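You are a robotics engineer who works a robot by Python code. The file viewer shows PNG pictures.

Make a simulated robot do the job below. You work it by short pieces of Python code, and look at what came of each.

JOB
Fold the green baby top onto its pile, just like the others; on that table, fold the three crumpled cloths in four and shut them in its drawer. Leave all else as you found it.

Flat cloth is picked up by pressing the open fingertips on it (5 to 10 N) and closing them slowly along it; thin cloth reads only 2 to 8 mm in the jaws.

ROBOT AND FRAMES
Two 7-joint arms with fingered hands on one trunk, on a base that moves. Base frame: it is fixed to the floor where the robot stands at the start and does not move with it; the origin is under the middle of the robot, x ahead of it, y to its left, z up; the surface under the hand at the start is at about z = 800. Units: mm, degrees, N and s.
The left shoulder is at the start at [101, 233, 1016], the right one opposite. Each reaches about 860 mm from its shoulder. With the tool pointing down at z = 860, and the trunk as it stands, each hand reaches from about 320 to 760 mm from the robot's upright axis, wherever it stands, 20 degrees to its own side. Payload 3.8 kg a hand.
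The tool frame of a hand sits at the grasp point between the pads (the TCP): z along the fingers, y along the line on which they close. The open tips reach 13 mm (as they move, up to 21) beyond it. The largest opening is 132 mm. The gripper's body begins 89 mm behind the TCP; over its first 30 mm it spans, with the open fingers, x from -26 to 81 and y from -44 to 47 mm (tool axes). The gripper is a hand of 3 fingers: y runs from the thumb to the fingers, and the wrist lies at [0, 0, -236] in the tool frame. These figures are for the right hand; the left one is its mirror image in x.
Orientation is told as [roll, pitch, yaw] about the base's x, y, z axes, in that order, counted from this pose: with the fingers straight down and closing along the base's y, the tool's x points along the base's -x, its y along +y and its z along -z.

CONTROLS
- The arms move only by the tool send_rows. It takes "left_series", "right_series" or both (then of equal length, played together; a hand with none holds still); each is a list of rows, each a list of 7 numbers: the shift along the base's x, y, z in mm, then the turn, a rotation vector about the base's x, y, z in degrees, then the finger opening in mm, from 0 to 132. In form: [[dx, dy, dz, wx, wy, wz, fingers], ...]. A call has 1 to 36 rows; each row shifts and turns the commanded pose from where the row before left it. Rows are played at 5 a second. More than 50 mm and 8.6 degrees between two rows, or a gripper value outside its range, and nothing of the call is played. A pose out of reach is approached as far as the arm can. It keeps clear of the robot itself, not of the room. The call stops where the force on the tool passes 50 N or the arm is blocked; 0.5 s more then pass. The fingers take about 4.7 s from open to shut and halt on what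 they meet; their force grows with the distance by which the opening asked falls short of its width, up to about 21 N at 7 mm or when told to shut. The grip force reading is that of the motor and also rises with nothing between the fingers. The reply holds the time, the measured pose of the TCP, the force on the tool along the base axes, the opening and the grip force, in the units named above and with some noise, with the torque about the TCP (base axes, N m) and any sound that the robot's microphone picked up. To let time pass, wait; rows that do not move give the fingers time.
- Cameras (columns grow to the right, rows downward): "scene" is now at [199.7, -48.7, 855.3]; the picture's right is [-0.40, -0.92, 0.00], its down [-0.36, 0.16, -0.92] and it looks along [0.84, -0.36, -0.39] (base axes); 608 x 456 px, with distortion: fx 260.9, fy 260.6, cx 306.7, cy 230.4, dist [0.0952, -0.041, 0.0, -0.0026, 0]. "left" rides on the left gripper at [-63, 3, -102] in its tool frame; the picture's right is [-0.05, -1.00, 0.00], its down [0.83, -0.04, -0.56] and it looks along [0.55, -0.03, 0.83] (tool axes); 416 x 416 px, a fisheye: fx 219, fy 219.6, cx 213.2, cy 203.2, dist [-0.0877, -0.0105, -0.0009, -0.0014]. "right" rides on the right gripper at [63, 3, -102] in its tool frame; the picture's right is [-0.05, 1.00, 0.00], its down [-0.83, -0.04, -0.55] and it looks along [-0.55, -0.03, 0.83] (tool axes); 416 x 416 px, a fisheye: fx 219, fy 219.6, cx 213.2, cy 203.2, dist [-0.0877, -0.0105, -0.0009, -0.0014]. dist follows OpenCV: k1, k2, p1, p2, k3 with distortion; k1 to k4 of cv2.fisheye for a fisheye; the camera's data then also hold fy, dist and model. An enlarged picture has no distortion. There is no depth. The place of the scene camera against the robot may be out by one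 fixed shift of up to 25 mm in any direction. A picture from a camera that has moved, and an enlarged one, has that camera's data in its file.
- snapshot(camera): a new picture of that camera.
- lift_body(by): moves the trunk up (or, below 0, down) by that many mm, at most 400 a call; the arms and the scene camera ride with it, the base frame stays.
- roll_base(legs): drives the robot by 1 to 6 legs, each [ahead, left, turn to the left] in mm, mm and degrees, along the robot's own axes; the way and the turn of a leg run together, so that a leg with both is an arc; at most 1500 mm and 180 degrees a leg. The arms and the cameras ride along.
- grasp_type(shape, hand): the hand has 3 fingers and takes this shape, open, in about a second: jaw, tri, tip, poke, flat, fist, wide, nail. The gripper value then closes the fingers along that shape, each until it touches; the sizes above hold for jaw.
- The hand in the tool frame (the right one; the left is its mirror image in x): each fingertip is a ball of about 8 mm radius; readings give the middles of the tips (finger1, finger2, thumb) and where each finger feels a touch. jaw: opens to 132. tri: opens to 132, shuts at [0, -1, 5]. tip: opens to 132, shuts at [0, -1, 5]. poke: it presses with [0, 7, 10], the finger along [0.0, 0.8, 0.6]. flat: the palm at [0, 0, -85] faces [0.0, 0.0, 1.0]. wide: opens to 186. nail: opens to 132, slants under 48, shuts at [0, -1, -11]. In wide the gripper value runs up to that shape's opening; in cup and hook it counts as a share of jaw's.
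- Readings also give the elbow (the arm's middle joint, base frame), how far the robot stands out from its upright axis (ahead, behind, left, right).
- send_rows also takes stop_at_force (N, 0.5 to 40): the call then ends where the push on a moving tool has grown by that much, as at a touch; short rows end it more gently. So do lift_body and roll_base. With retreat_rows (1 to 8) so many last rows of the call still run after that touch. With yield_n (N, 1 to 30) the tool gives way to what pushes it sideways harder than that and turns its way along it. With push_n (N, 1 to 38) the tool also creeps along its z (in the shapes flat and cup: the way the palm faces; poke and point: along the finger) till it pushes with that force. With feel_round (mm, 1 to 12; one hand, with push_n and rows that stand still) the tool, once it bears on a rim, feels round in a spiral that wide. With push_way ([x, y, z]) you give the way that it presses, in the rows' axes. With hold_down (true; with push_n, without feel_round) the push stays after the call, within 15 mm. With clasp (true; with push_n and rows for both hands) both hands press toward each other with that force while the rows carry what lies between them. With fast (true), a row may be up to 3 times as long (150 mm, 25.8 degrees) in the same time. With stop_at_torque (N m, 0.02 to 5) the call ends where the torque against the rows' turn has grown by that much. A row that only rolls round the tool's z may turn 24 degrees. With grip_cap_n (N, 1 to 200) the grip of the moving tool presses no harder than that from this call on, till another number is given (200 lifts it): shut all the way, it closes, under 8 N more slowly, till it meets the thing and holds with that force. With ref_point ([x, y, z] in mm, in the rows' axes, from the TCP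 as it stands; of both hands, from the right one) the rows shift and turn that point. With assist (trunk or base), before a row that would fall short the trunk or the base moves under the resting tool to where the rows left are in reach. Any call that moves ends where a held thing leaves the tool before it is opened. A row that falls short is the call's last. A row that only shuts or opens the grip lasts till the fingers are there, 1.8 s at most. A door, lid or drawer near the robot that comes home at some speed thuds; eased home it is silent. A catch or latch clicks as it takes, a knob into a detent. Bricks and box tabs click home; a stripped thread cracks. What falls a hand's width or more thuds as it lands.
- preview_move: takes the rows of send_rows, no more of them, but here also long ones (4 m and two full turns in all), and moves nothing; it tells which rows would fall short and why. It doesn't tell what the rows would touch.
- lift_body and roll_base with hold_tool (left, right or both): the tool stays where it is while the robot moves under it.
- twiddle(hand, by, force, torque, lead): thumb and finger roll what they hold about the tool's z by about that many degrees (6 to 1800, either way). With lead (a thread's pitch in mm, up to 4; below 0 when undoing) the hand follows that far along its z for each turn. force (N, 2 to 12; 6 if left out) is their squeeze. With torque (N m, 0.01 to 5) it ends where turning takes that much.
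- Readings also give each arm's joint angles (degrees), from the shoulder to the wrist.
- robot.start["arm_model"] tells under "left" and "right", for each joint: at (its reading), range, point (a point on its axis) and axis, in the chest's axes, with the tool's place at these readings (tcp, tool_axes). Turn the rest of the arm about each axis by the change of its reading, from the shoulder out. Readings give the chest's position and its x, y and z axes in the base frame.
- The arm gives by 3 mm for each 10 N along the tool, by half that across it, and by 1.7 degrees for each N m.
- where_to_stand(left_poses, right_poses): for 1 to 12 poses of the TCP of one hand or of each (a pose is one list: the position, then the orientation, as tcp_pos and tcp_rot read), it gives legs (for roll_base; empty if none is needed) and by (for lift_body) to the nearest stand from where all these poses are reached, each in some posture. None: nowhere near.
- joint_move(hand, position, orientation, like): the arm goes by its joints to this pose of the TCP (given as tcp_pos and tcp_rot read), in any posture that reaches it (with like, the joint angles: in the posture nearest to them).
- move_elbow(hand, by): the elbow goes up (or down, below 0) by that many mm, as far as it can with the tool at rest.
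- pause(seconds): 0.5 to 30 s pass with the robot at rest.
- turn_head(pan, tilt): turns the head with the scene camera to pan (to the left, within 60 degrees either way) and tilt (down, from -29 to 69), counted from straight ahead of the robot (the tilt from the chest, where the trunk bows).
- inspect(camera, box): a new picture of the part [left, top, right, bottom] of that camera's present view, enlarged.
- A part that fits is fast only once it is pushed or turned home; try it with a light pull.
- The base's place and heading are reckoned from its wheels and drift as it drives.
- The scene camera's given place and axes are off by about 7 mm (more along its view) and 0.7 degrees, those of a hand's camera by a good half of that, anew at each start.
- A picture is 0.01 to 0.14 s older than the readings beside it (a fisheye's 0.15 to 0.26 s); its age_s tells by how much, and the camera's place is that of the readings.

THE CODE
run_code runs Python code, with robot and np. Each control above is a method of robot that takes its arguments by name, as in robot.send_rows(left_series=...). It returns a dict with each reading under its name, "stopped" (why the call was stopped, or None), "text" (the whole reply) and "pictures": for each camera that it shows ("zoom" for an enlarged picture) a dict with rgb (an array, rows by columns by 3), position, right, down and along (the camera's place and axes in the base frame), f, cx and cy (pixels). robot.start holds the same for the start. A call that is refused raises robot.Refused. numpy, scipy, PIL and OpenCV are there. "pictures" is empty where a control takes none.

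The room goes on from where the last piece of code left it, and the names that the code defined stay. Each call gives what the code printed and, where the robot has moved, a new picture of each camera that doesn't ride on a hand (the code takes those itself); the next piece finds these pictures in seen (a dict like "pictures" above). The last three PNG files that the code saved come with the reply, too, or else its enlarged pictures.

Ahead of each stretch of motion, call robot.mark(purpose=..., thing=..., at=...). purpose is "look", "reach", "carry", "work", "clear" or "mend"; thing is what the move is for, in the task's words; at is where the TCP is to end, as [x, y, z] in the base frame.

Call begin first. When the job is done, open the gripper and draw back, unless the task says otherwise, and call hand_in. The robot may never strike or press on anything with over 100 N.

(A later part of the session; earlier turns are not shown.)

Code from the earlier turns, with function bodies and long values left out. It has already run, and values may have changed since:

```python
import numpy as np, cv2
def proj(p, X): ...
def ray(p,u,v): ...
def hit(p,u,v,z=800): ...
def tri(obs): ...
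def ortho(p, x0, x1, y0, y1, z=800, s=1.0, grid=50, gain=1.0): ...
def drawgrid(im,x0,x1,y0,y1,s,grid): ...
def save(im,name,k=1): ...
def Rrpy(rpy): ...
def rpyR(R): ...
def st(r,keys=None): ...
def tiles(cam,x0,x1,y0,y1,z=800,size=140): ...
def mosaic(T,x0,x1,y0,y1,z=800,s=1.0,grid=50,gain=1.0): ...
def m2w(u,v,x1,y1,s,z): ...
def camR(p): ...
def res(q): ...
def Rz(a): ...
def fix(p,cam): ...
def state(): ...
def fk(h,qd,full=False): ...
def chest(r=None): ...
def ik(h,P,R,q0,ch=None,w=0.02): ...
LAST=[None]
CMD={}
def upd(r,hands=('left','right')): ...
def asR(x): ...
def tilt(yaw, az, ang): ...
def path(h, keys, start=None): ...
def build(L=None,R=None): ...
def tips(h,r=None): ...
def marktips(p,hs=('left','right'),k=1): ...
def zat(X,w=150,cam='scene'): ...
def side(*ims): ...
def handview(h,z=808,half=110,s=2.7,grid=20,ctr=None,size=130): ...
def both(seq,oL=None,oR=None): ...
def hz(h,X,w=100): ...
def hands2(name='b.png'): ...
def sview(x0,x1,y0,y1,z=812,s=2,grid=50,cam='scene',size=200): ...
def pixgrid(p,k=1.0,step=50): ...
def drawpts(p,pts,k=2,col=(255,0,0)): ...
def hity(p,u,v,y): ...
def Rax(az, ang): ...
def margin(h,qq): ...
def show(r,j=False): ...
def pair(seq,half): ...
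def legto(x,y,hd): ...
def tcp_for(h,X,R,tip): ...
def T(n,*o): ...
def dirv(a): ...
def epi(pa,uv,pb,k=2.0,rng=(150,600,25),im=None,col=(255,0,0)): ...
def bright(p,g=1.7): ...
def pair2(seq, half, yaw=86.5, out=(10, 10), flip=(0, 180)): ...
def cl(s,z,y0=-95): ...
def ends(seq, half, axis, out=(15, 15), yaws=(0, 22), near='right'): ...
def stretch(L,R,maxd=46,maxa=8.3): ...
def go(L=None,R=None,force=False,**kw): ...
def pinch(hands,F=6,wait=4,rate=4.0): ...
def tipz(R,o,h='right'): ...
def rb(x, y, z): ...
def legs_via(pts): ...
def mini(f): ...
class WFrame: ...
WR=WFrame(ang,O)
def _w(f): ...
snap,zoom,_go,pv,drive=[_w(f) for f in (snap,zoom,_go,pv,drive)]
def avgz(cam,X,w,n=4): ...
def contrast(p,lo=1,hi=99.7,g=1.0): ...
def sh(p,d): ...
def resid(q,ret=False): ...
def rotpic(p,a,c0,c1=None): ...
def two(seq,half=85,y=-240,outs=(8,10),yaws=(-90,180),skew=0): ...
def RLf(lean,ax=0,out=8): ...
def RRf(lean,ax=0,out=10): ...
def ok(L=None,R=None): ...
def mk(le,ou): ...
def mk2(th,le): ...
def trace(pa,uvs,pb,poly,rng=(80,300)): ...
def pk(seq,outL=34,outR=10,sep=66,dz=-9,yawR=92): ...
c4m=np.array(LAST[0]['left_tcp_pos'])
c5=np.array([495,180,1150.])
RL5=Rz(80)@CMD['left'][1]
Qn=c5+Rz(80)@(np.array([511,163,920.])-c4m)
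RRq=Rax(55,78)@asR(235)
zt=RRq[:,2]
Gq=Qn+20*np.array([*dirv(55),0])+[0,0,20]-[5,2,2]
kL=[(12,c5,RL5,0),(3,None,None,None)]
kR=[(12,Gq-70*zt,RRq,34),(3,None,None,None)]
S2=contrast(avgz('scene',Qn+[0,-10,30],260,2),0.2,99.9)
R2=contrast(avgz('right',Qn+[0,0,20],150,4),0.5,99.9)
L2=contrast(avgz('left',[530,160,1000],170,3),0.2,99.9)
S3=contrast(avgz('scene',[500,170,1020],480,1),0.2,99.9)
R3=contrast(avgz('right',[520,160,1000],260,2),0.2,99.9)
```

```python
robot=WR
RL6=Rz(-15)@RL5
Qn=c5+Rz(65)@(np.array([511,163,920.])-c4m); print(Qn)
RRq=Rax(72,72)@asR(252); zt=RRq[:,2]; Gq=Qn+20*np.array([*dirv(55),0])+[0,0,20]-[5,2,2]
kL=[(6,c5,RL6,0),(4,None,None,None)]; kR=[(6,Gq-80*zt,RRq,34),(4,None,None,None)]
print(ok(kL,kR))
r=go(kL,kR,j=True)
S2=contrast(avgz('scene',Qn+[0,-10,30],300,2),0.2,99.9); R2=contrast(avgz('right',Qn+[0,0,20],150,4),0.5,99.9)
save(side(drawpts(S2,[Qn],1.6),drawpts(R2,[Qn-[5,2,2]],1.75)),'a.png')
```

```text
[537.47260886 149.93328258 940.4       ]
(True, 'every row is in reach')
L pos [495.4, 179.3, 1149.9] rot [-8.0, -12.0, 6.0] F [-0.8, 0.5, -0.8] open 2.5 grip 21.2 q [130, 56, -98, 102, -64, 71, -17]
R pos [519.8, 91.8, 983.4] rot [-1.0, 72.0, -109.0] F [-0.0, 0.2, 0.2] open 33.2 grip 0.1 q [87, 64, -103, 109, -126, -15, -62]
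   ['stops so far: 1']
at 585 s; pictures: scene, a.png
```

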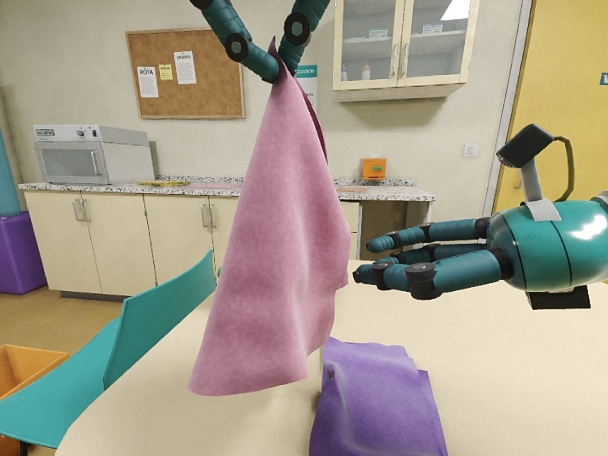

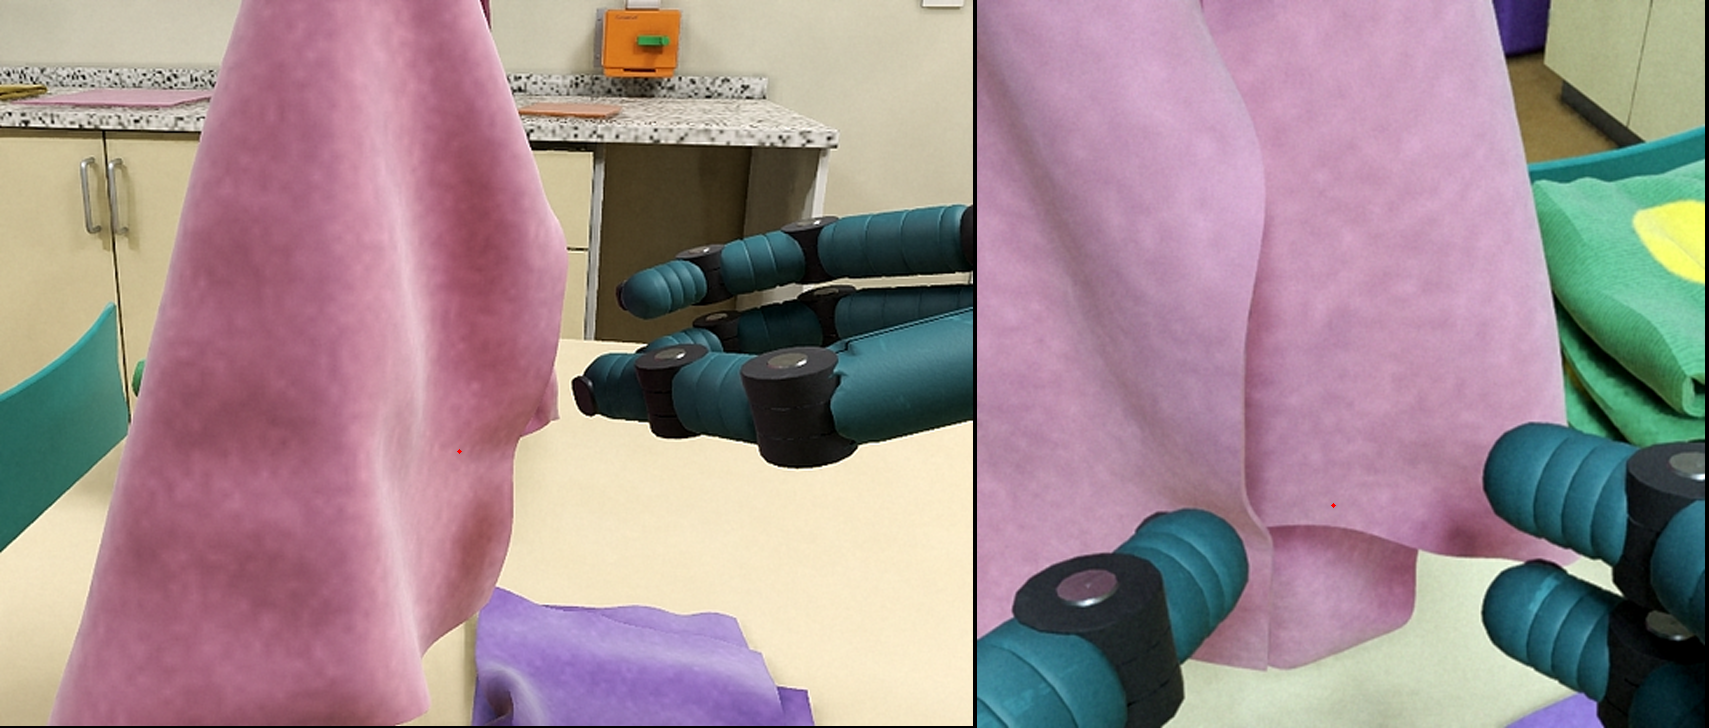

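```python
robot=WR
R2s=sh(R2,np.array([5.4,1.9,2.7]))
S3=contrast(avgz('scene',[510,170,1000],520,1),0.2,99.9); R3=contrast(avgz('right',[510,165,1060],230,3),0.2,99.9); L2=contrast(avgz('left',[520,160,1050],150,3),0.2,99.9)
im=epi(R2s,(166,382),S3,k=1.7,rng=(150,330,10)); im=epi(R2s,(153,283),S3,k=1.7,rng=(150,330,10),im=im,col=(0,0,255)); im=epi(R2s,(164,100),S3,k=1.7,rng=(120,330,10),im=im,col=(0,160,0))
save(im,'a.png'); save(side(pixgrid(R3,2),pixgrid(L2,2)),'b.png')
```

```text
at 585 s; pictures: a.png, b.png
```

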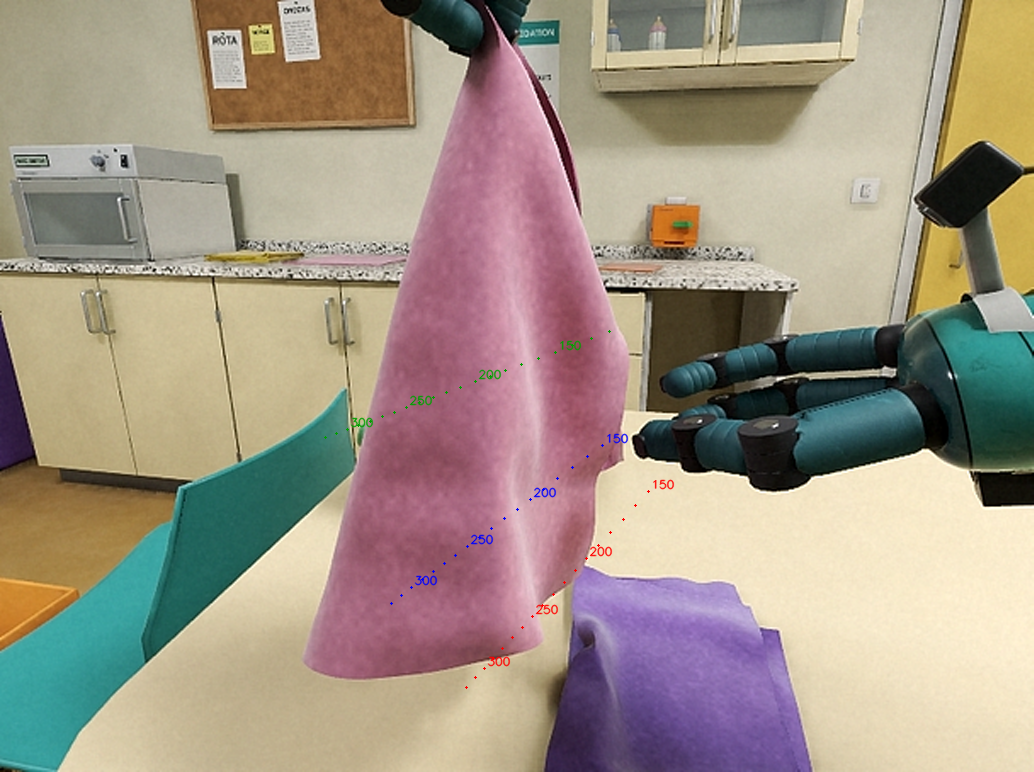

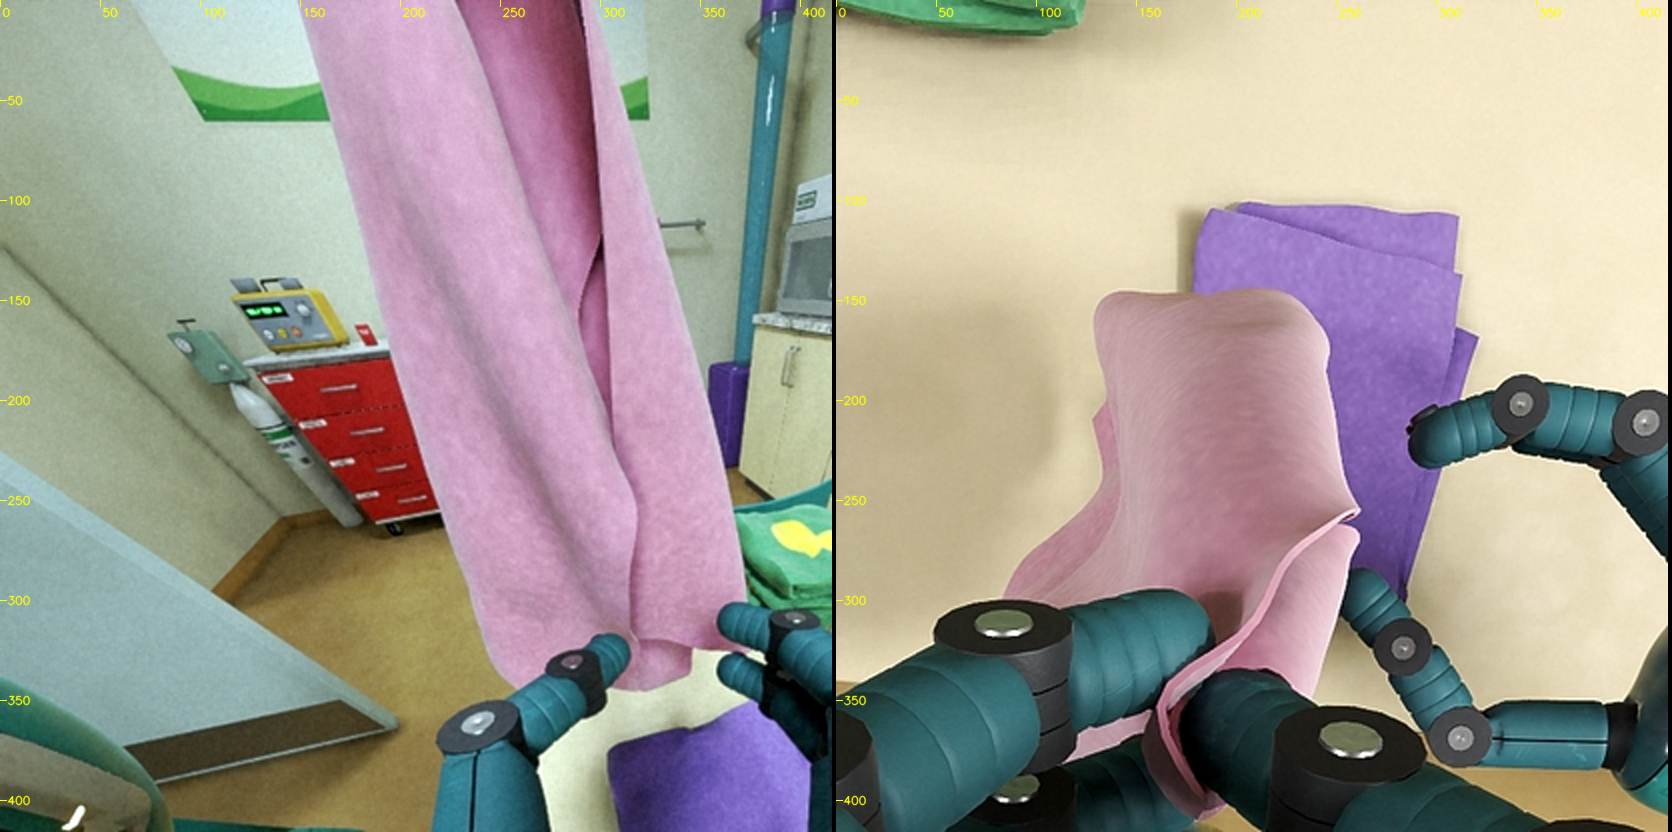

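```python
robot=WR
S4=contrast(avgz('scene',[520,150,920],120,3),0.2,99.9); R4=contrast(avgz('right',[520,150,915],70,5),0.2,99.9); R4s=sh(R4,np.array([5.4,1.9,2.7]))
P1=T('P1',(R2s,166,382),(S3,344,333))
save(side(drawpts(S4,[P1],1.7),drawpts(R4s,[P1],1.9)),'a.png')
Hm=trace(R2s,[(166,382),(168,320),(153,283),(153,200),(164,100),(150,50)],S3,[(344,333),(350,315),(351,280),(362,262),(368,230),(369,205),(362,185),(350,150),(338,118)],rng=(100,260)); print(Hm.round(1))
```

```text
P1 [513.8 135.2 907.8] [1.0, 1.0]
[[ 513.9  132.8  912.9]
 [ 519.3  130.1  951.9]
 [ 515.9  120.9  979.4]
 [ 519.7  118.4 1007.6]
 [ 526.4  122.  1028. ]
 [ 525.6  125.3 1036.6]]
at 585 s; pictures: a.png
```

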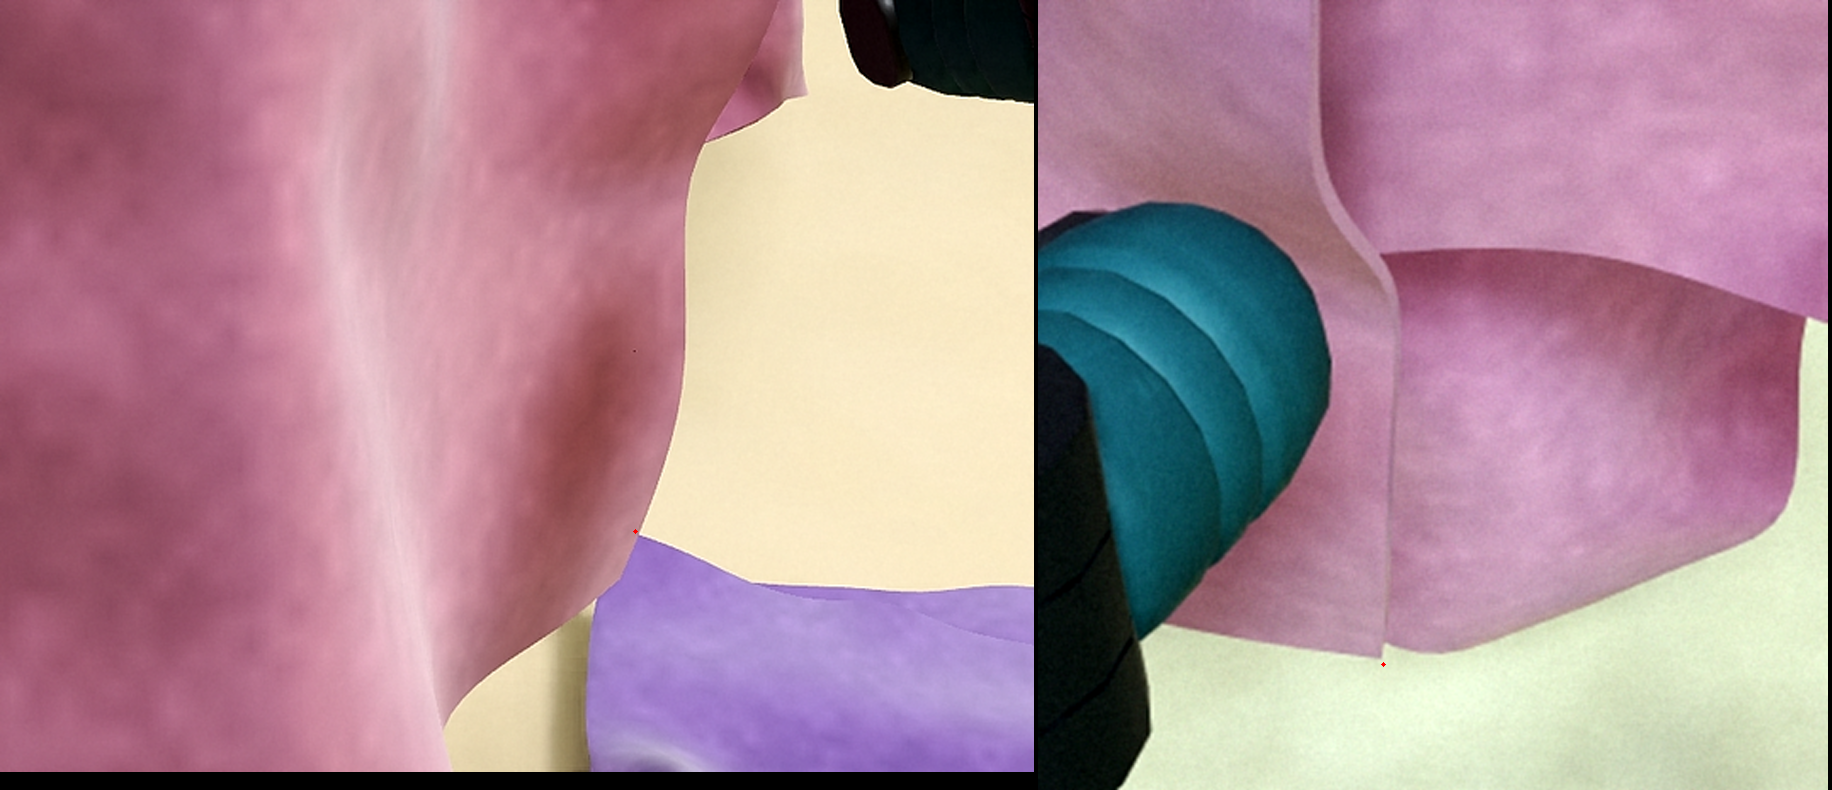

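```python
robot=WR
c5m=np.array(LAST[0]['left_tcp_pos']); c6=np.array([520,185,1165.]); RL7=Rz(-58)@RL6
Pn=c6+Rz(-58)@(np.array([514,136,905.])-c5m); print(Pn)
RRq=Rax(72,72)@asR(252); zt=RRq[:,2]; Gq=Pn+18*np.array([*dirv(82),0])+[0,0,17]-[5,2,2]
kL=[(3,c5m+[3,4,4],RL6,0),(9,c6,RL7,0),(4,None,None,None)]; kR=[(3,[505,50,985],RRq,34),(9,Gq-90*zt,RRq,34),(4,None,None,None)]
print(ok(kL,kR))
WR.mark('reach','first corner of the pink cloth',Gq)
r=go(kL,kR,j=True)
S2=contrast(avgz('scene',Pn+[0,-10,30],300,2),0.2,99.9); R2=contrast(avgz('right',Pn+[0,0,20],140,4),0.5,99.9)
save(side(drawpts(S2,[Pn],1.6),drawpts(R2,[Pn-[5,2,2]],1.75)),'a.png')
```

```text
[493.13601575 146.28080127 920.1       ]
(True, 'every row is in reach')
L pos [519.5, 185.4, 1165.3] rot [-8.0, -12.0, -52.0] F [-1.1, 0.7, -1.0] open 2.5 grip 20.9 q [118, 55, -85, 86, -57, 82, -87]
R pos [465.3, 80.7, 962.9] rot [0.0, 72.0, -108.0] F [0.2, 0.1, 0.4] open 33.2 grip 0.0 q [74, 69, -93, 119, -122, -10, -75]
   ['stops so far: 1']
at 590 s; pictures: scene, a.png
```

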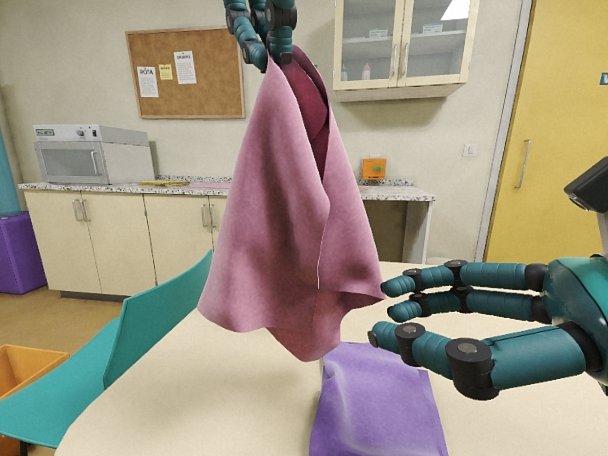

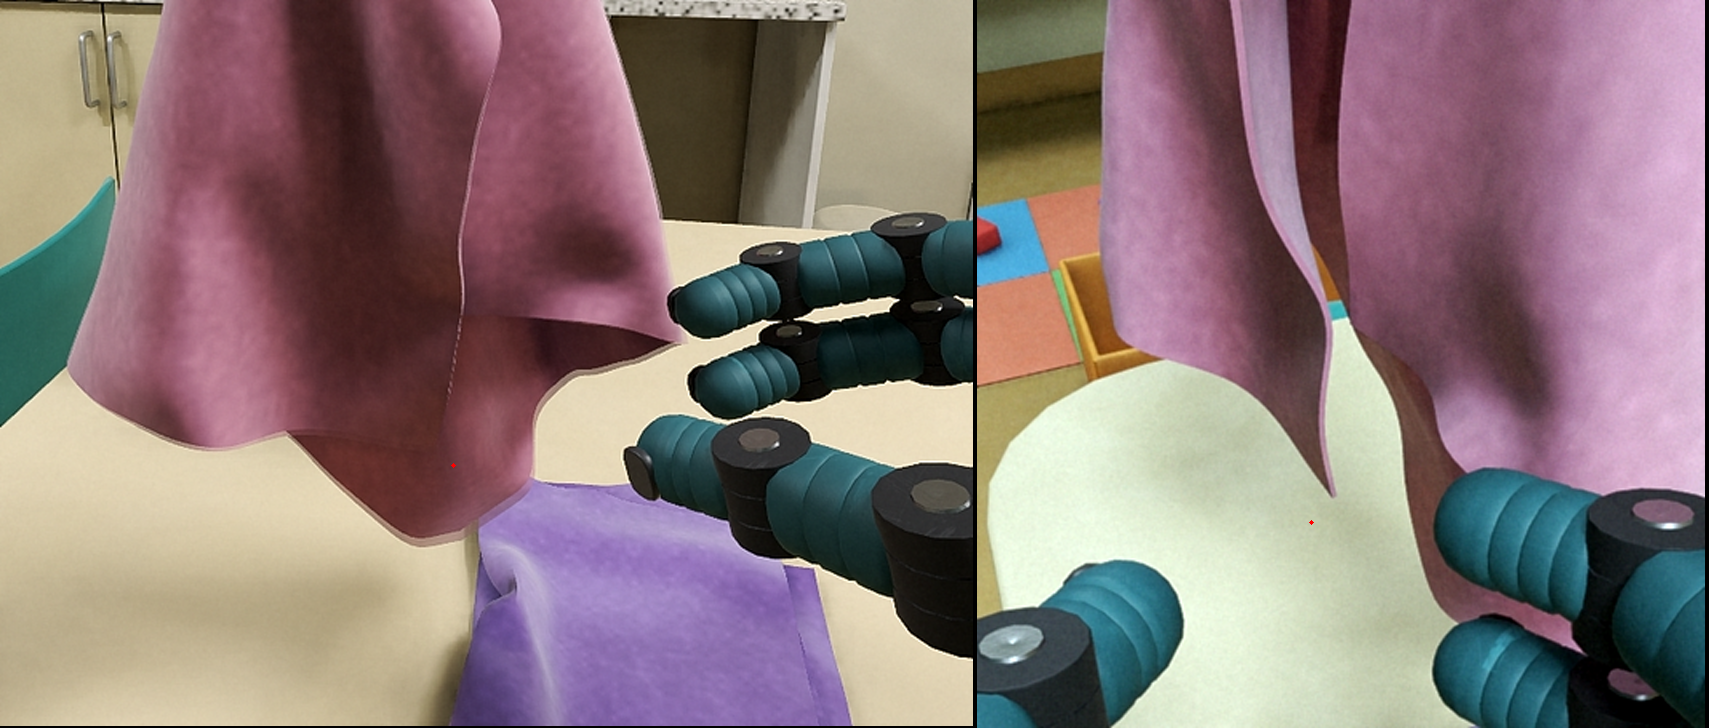

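```python
robot=WR
S4=contrast(avgz('scene',Pn+[0,5,20],110,3),0.2,99.9); R4=contrast(avgz('right',Pn+[0,5,20],80,5),0.2,99.9); R4s=sh(R4,np.array([5.4,1.9,2.7]))
save(side(pixgrid(S4,1.7),pixgrid(R4,1.9)),'a.png')
```

```text
at 590 s; pictures: a.png
```

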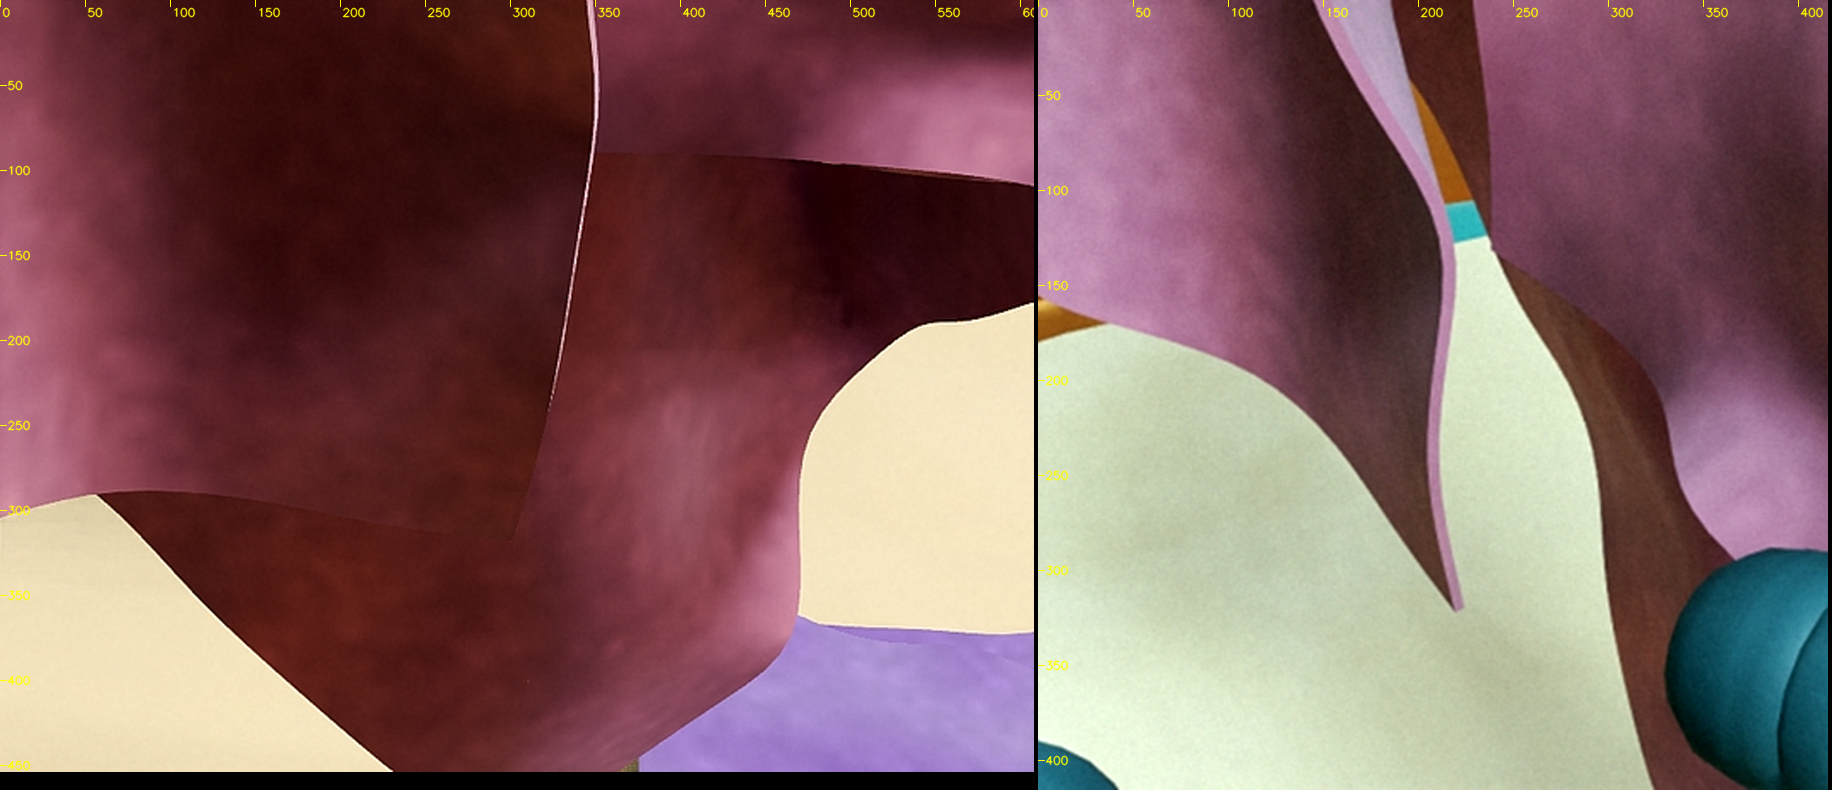

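```python
robot=WR
P1=T('P1',(S4,301,318),(R4s,221,321))
Hv=trace(R4s,[(208,250),(216,140),(185,65)],S4,[(301,318),(325,235),(347,100),(351,50),(347,0)],rng=(120,260)); print(Hv.round(1))
Hb=trace(R4s,[(185,275),(145,220),(100,187),(40,170)],S4,[(301,318),(200,303),(100,289),(55,291),(0,305)],rng=(140,300)); print(Hb.round(1))
print('Q?',trace(R4s,[(238,131),(300,172),(330,215)],S4,[(300,90),(350,90),(450,92),(608,108)],rng=(140,330)).round(1))
```

```text
P1 [501.2 153.6 918.3] [0.6, 0.6]
[[497.2 147.9 942. ]
 [498.1 144.9 965.6]
 [493.4 144.5 979.3]]
[[499.1 169.1 919.9]
 [496.1 187.1 922.6]
 [490.5 203.7 922.1]
 [477.1 200.  932.2]]
Q? [[505.3 153.9 960.4]
 [511.7 141.8 958. ]
 [510.5 127.3 959.4]]
at 590 s; pictures: none, as the robot has not moved
```

```python
robot=WR
RRq=Rax(84,78)@asR(264); Gq=np.array([492,168,933.]); zt=RRq[:,2]
WR.mark('reach','first corner of the pink cloth',Gq)
r=go(None,[(4,Gq-55*zt+[0,0,-4],RRq,28),(5,Gq,RRq,28),(1,None,None,None)],j=True)
S2=contrast(avgz('scene',Gq+[0,-10,10],220,2),0.2,99.9); R2=contrast(avgz('right',Gq,170,4),0.5,99.9)
save(side(pixgrid(S2,1.6),pixgrid(R2,1.75)),'a.png')
```

```text
L pos [519.5, 185.5, 1165.5] rot [-8.0, -12.0, -52.0] F [-0.5, 0.4, -0.9] open 2.5 grip 21.5 q [118, 55, -85, 86, -57, 82, -87]
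R pos [491.6, 167.9, 932.5] rot [-0.0, 78.0, -96.0] F [-0.0, 0.1, 0.4] open 30.0 grip 0.1 q [83, 48, -105, 96, -132, -28, -62]
   ['stops so far: 1']
at 593 s; pictures: scene, a.png
```

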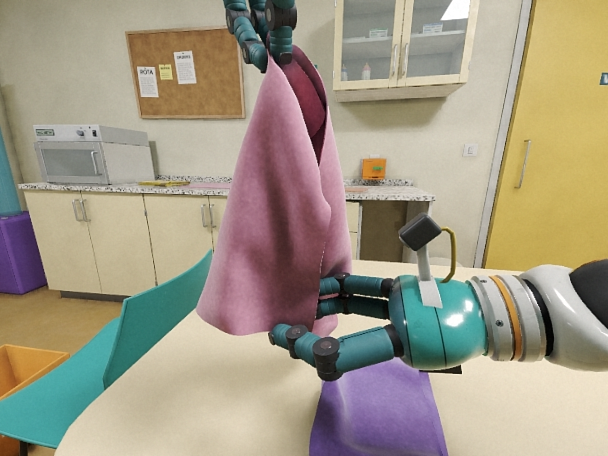

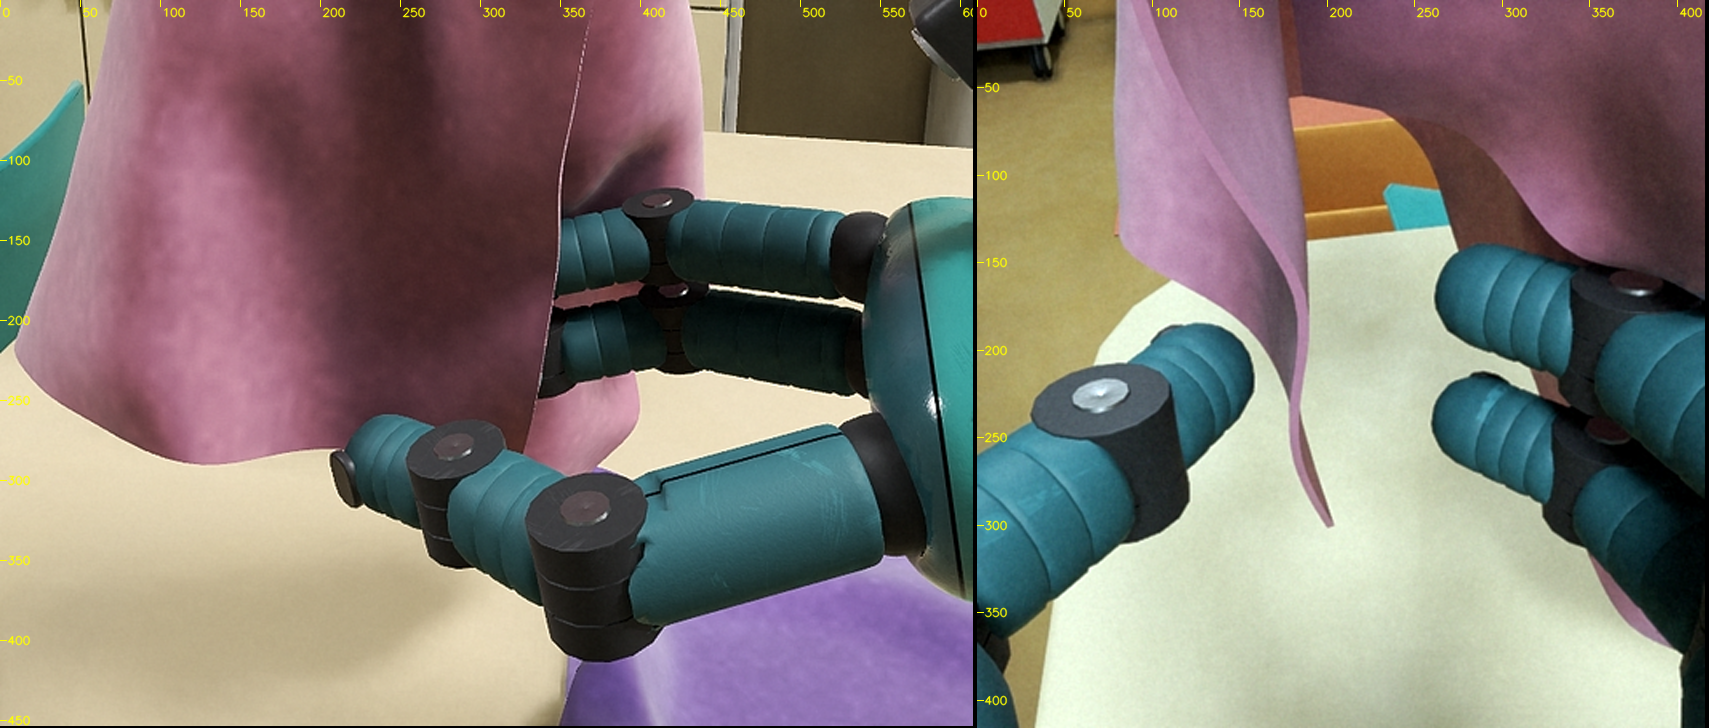

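```python
robot=WR
WR.mark('work','grasp the pink cloth corner',Gq)
r=go(None,[(7,Gq+[-3,-2,5],RRq,0),(2,None,None,0)])
S2=contrast(avgz('scene',Gq+[0,-10,10],220,2),0.2,99.9); R2=contrast(avgz('right',Gq,170,4),0.5,99.9)
save(side(pixgrid(S2,1.6),pixgrid(R2,1.75)),'a.png')
```

```text
L pos [519.5, 185.5, 1165.4] rot [-8.0, -12.0, -52.0] F [-0.2, 0.4, -0.9] open 2.5 grip 20.6 
R pos [488.9, 166.5, 938.0] rot [-0.0, 78.0, -96.0] F [-0.2, 0.4, 0.2] open 5.3 grip 21.1 
   ['stops so far: 1']
at 595 s; pictures: scene, a.png
```

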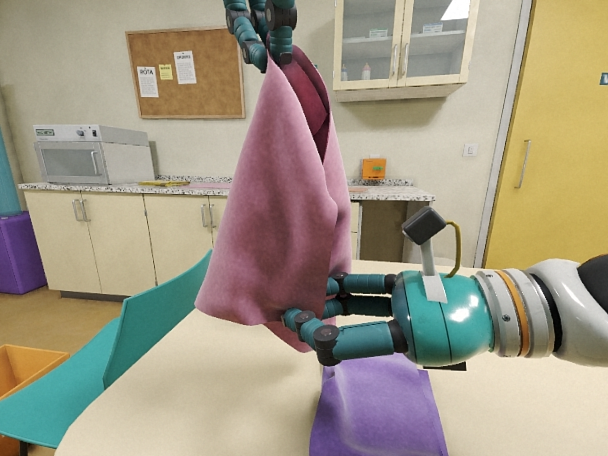

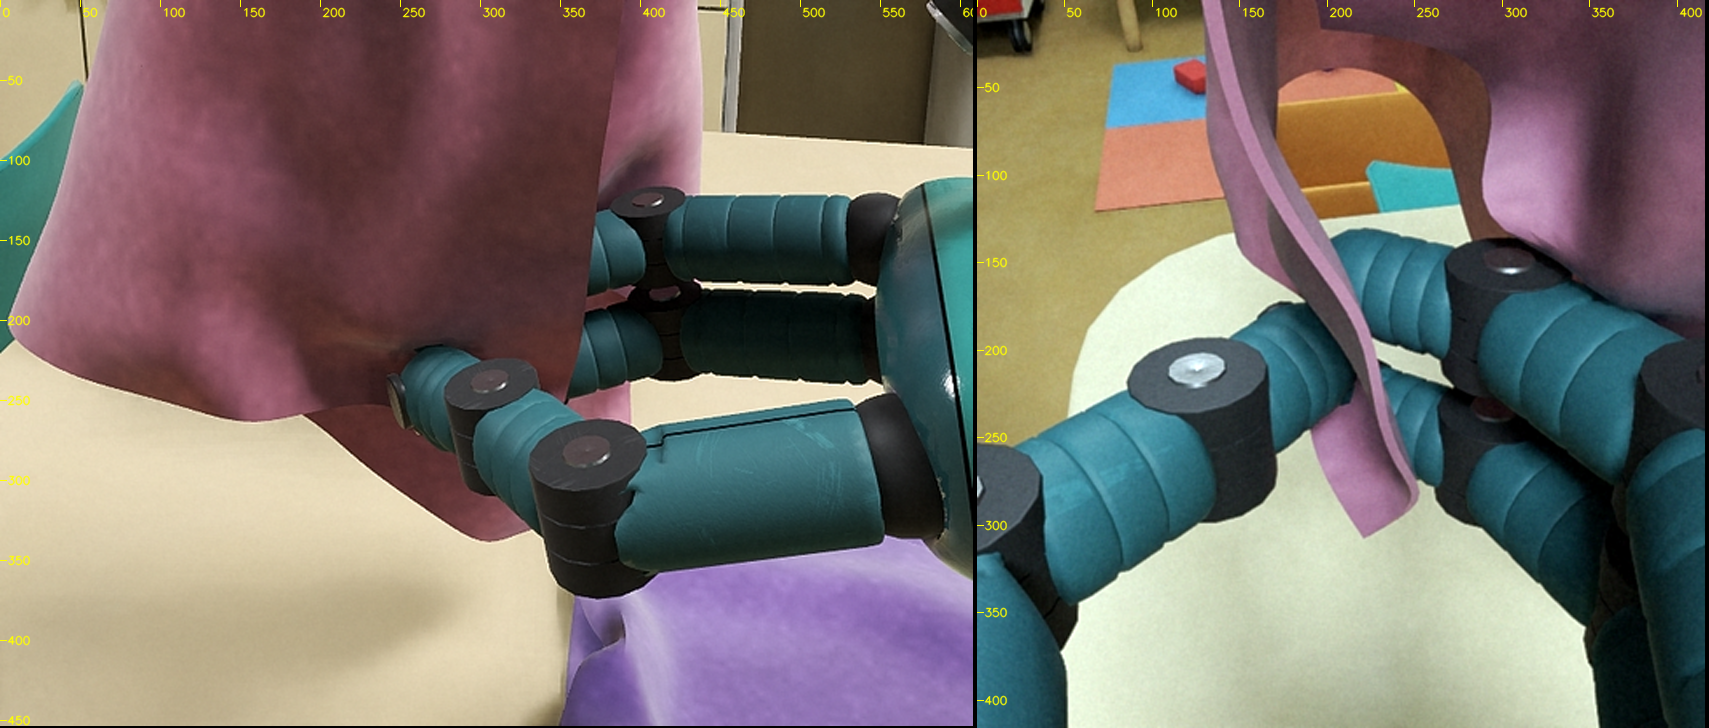

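```python
robot=WR
c7=np.array([490,95,1195.])
RL8=Rax(-75,45)@asR(-65)
kR=[(6,[480,90,1040],Rax(84,45)@asR(264),0),(8,c7,Rax(84,0)@asR(264),0)]
kL=[(6,[515,235,1130],Rax(-85,22)@asR(-55),0),(8,[505,215,1010],RL8,0)]
print(ok(kL,kR))
WR.mark('work','hang the pink cloth from its corner',c7)
r=go(kL,kR,j=True)
S3=contrast(avgz('scene',[500,160,1040],560,1),0.2,99.9); save(side(pixgrid(S3,1.6),pixgrid(contrast(snap('left')),1.75)),'a.png')
```

```text
(False, 'right hand would fall short: row 9, 10, 11, 12, 13, 14 (row 9: joint 3, 5 at its end (1 is at the shoulder); short by 14.0 mm and 4.0 degrees; another posture of the arm reaches the last pose; with assist the robot looks for a place from which the rows are in reach)')
NOT MOVED: right hand would fall short: row 9, 10, 11, 12, 13, 14 (row 9: joint 3, 5 at its end (1 is at the shoulder); short by 14.0 mm and 4.0 degrees; another posture of the arm reaches the last pose; with assist the robot looks for a place from which the rows are in reach)
Traceback (most recent call last):
  File "code204", line 8, in <module>
    r=go(kL,kR,j=True)
  File "code87", line 23, in go
    if 'fall short' in t: print('NOT MOVED:',t.split('\nleft fingertips')[0].split('\nright fingertips')[0]); raise RuntimeError('short')
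                                                                                                              ^^^^^^^^^^^^^^^^^^^^^^^^^^^
RuntimeError: short
at 595 s; pictures: scene
```

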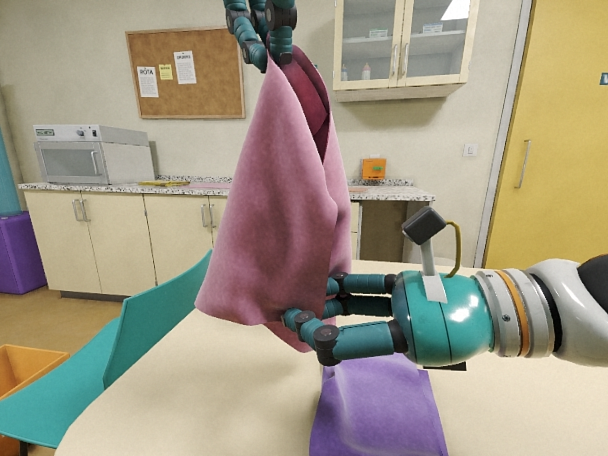

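```python
robot=WR
for az,le,z1,y1 in [(60,66,990,110),(55,60,1000,100),(50,60,990,100),(45,60,980,100),(60,55,1010,90)]:
    kR=[(4,[485,y1,z1],Rax(az,le)@asR(az+185),0),(4,[485,90,1090],Rax(az,32)@asR(255),0),(6,c7,asR(264),0)]
    kL=[(4,[518,215,1155],Rax(-85,18)@asR(-53),0),(4,[515,235,1110],Rax(-85,26)@asR(-56),0),(6,[505,215,1010],RL8,0)]
    o,t=ok(kL,kR); print(az,le,o,t[:120])
    if o: break
if o:
    r=go(kL,kR,j=True)
    S3=contrast(avgz('scene',[500,160,1040],560,1),0.2,99.9); save(side(pixgrid(S3,1.6),pixgrid(contrast(snap('left')),1.75)),'a.png')
```

```text
60 66 True every row is in reach
L pos [506.7, 214.8, 1012.2] rot [-10.0, -44.0, -61.0] F [-0.9, -1.4, 2.9] open 2.3 grip 21.2 q [85, 75, -81, 112, -63, 37, -113]
R pos [488.4, 95.0, 1193.1] rot [0.0, -0.0, -96.0] F [0.8, 1.6, -3.5] open 1.7 grip 20.9 q [118, 38, -72, 76, -67, 104, -106]
   ['stops so far: 1']
at 601 s; pictures: scene, a.png
```

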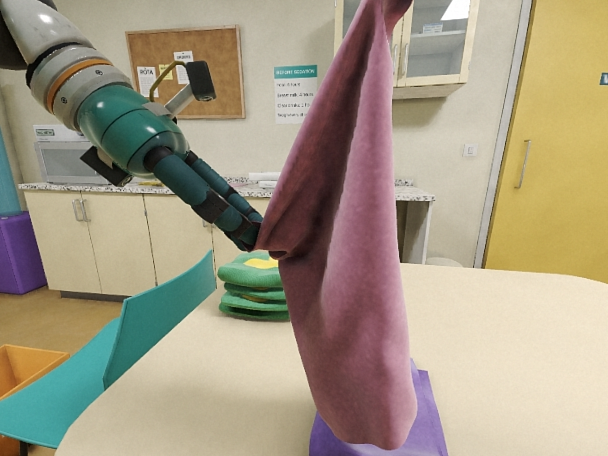

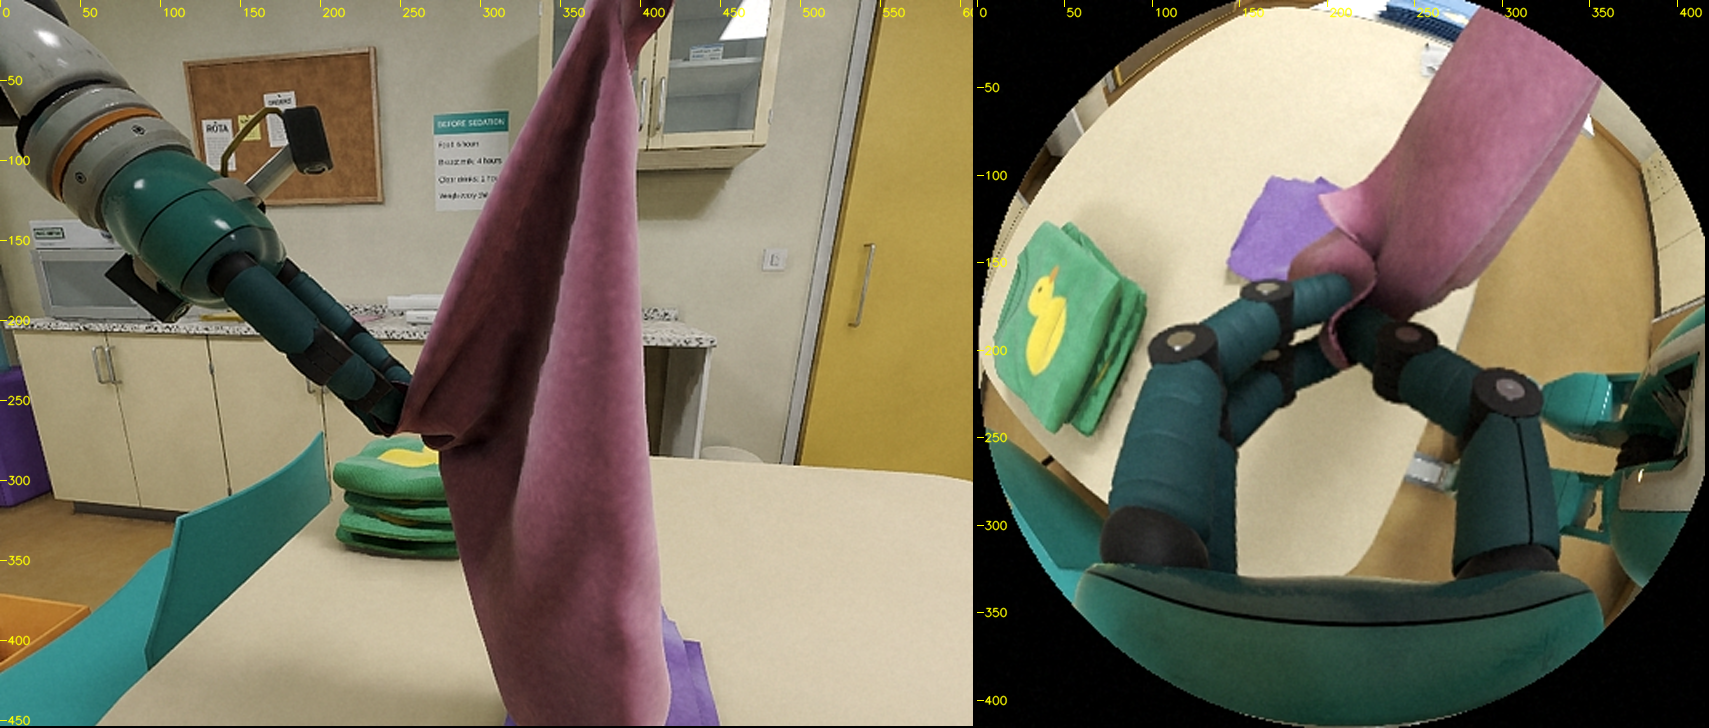

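```python
robot=WR
RL9=Rax(-65,66)@asR(-65)
kL=[(2,[503,195,1012],RL8,0),(4,[501,192,1008],RL8,30),(6,[465,260,1030],RL9,34),(4,None,None,None)]
print(ok(kL,None))
WR.mark('clear','hem fold of the pink cloth',[465,260,1030])
r=go(kL,None,j=True)
S3=contrast(avgz('scene',[490,110,1020],520,1),0.2,99.9); L3=contrast(avgz('left',[490,110,1010],180,3),0.2,99.9); R3=contrast(avgz('right',[490,100,1100],160,3),0.2,99.9)
save(side(pixgrid(S3,1.6),pixgrid(L3,1.75)),'a.png'); save(pixgrid(R3,1.6),'b.png')
```

```text
(True, 'every row is in reach')
L pos [463.1, 260.4, 1028.9] rot [0.0, -66.0, -65.0] F [-0.8, 0.1, -1.0] open 33.6 grip 0.1 q [54, 91, -60, 127, -41, 16, -149]
R pos [488.6, 94.6, 1194.9] rot [0.0, -0.0, -96.0] F [0.1, 0.1, -0.3] open 0.9 grip 21.4 q [118, 38, -72, 76, -67, 104, -106]
   ['stops so far: 1']
at 611 s; pictures: scene, a.png, b.png
```

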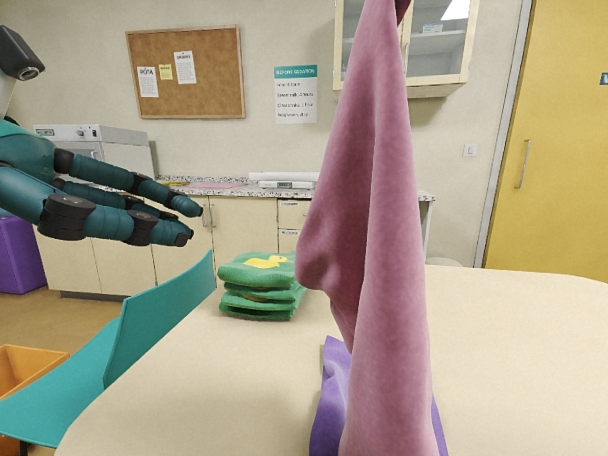

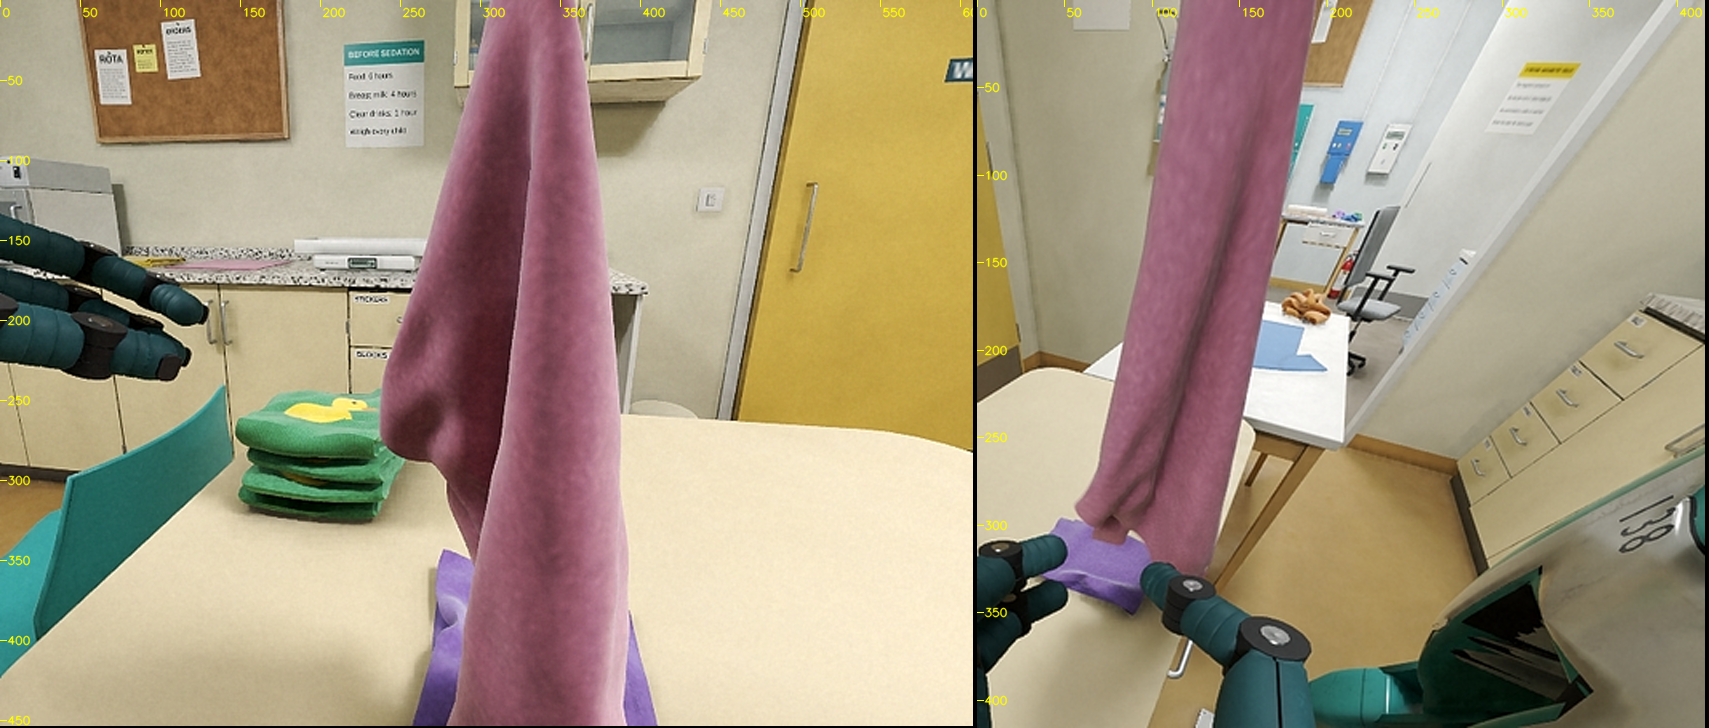

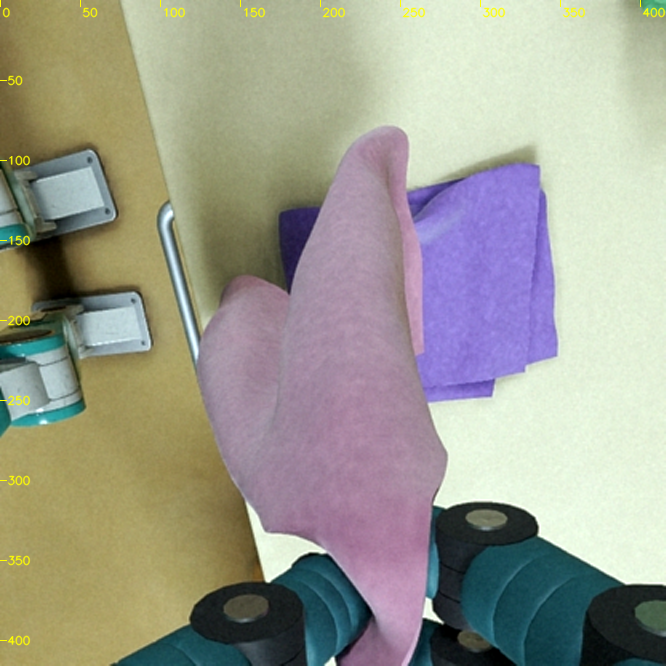

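```python
robot=WR
c8=np.array([520,90,1195.])
WR.mark('work','turn the hanging pink cloth to present a corner',c8)
r=go(None,[(19,c8,114,0),(4,None,None,None)],j=True)
S3=contrast(avgz('scene',[510,100,1020],480,1),0.2,99.9); L3=contrast(avgz('left',[510,100,1010],150,3),0.2,99.9); R3=contrast(avgz('right',[520,90,1100],160,3),0.2,99.9)
save(side(pixgrid(S3,1.6),pixgrid(L3,1.75)),'a.png'); save(pixgrid(R3,1.6),'b.png')
```

```text
L pos [463.3, 260.5, 1028.4] rot [0.0, -66.0, -65.0] F [-0.7, 0.2, -1.4] open 33.6 grip 0.0 q [54, 90, -60, 127, -41, 16, -149]
R pos [520.9, 89.6, 1196.7] rot [-0.0, 0.0, 114.0] F [0.3, 0.4, -0.1] open 0.0 grip 21.1 q [128, 37, -92, 68, -55, 95, 32]
   ['stops so far: 1']
at 618 s; pictures: scene, a.png, b.png
```

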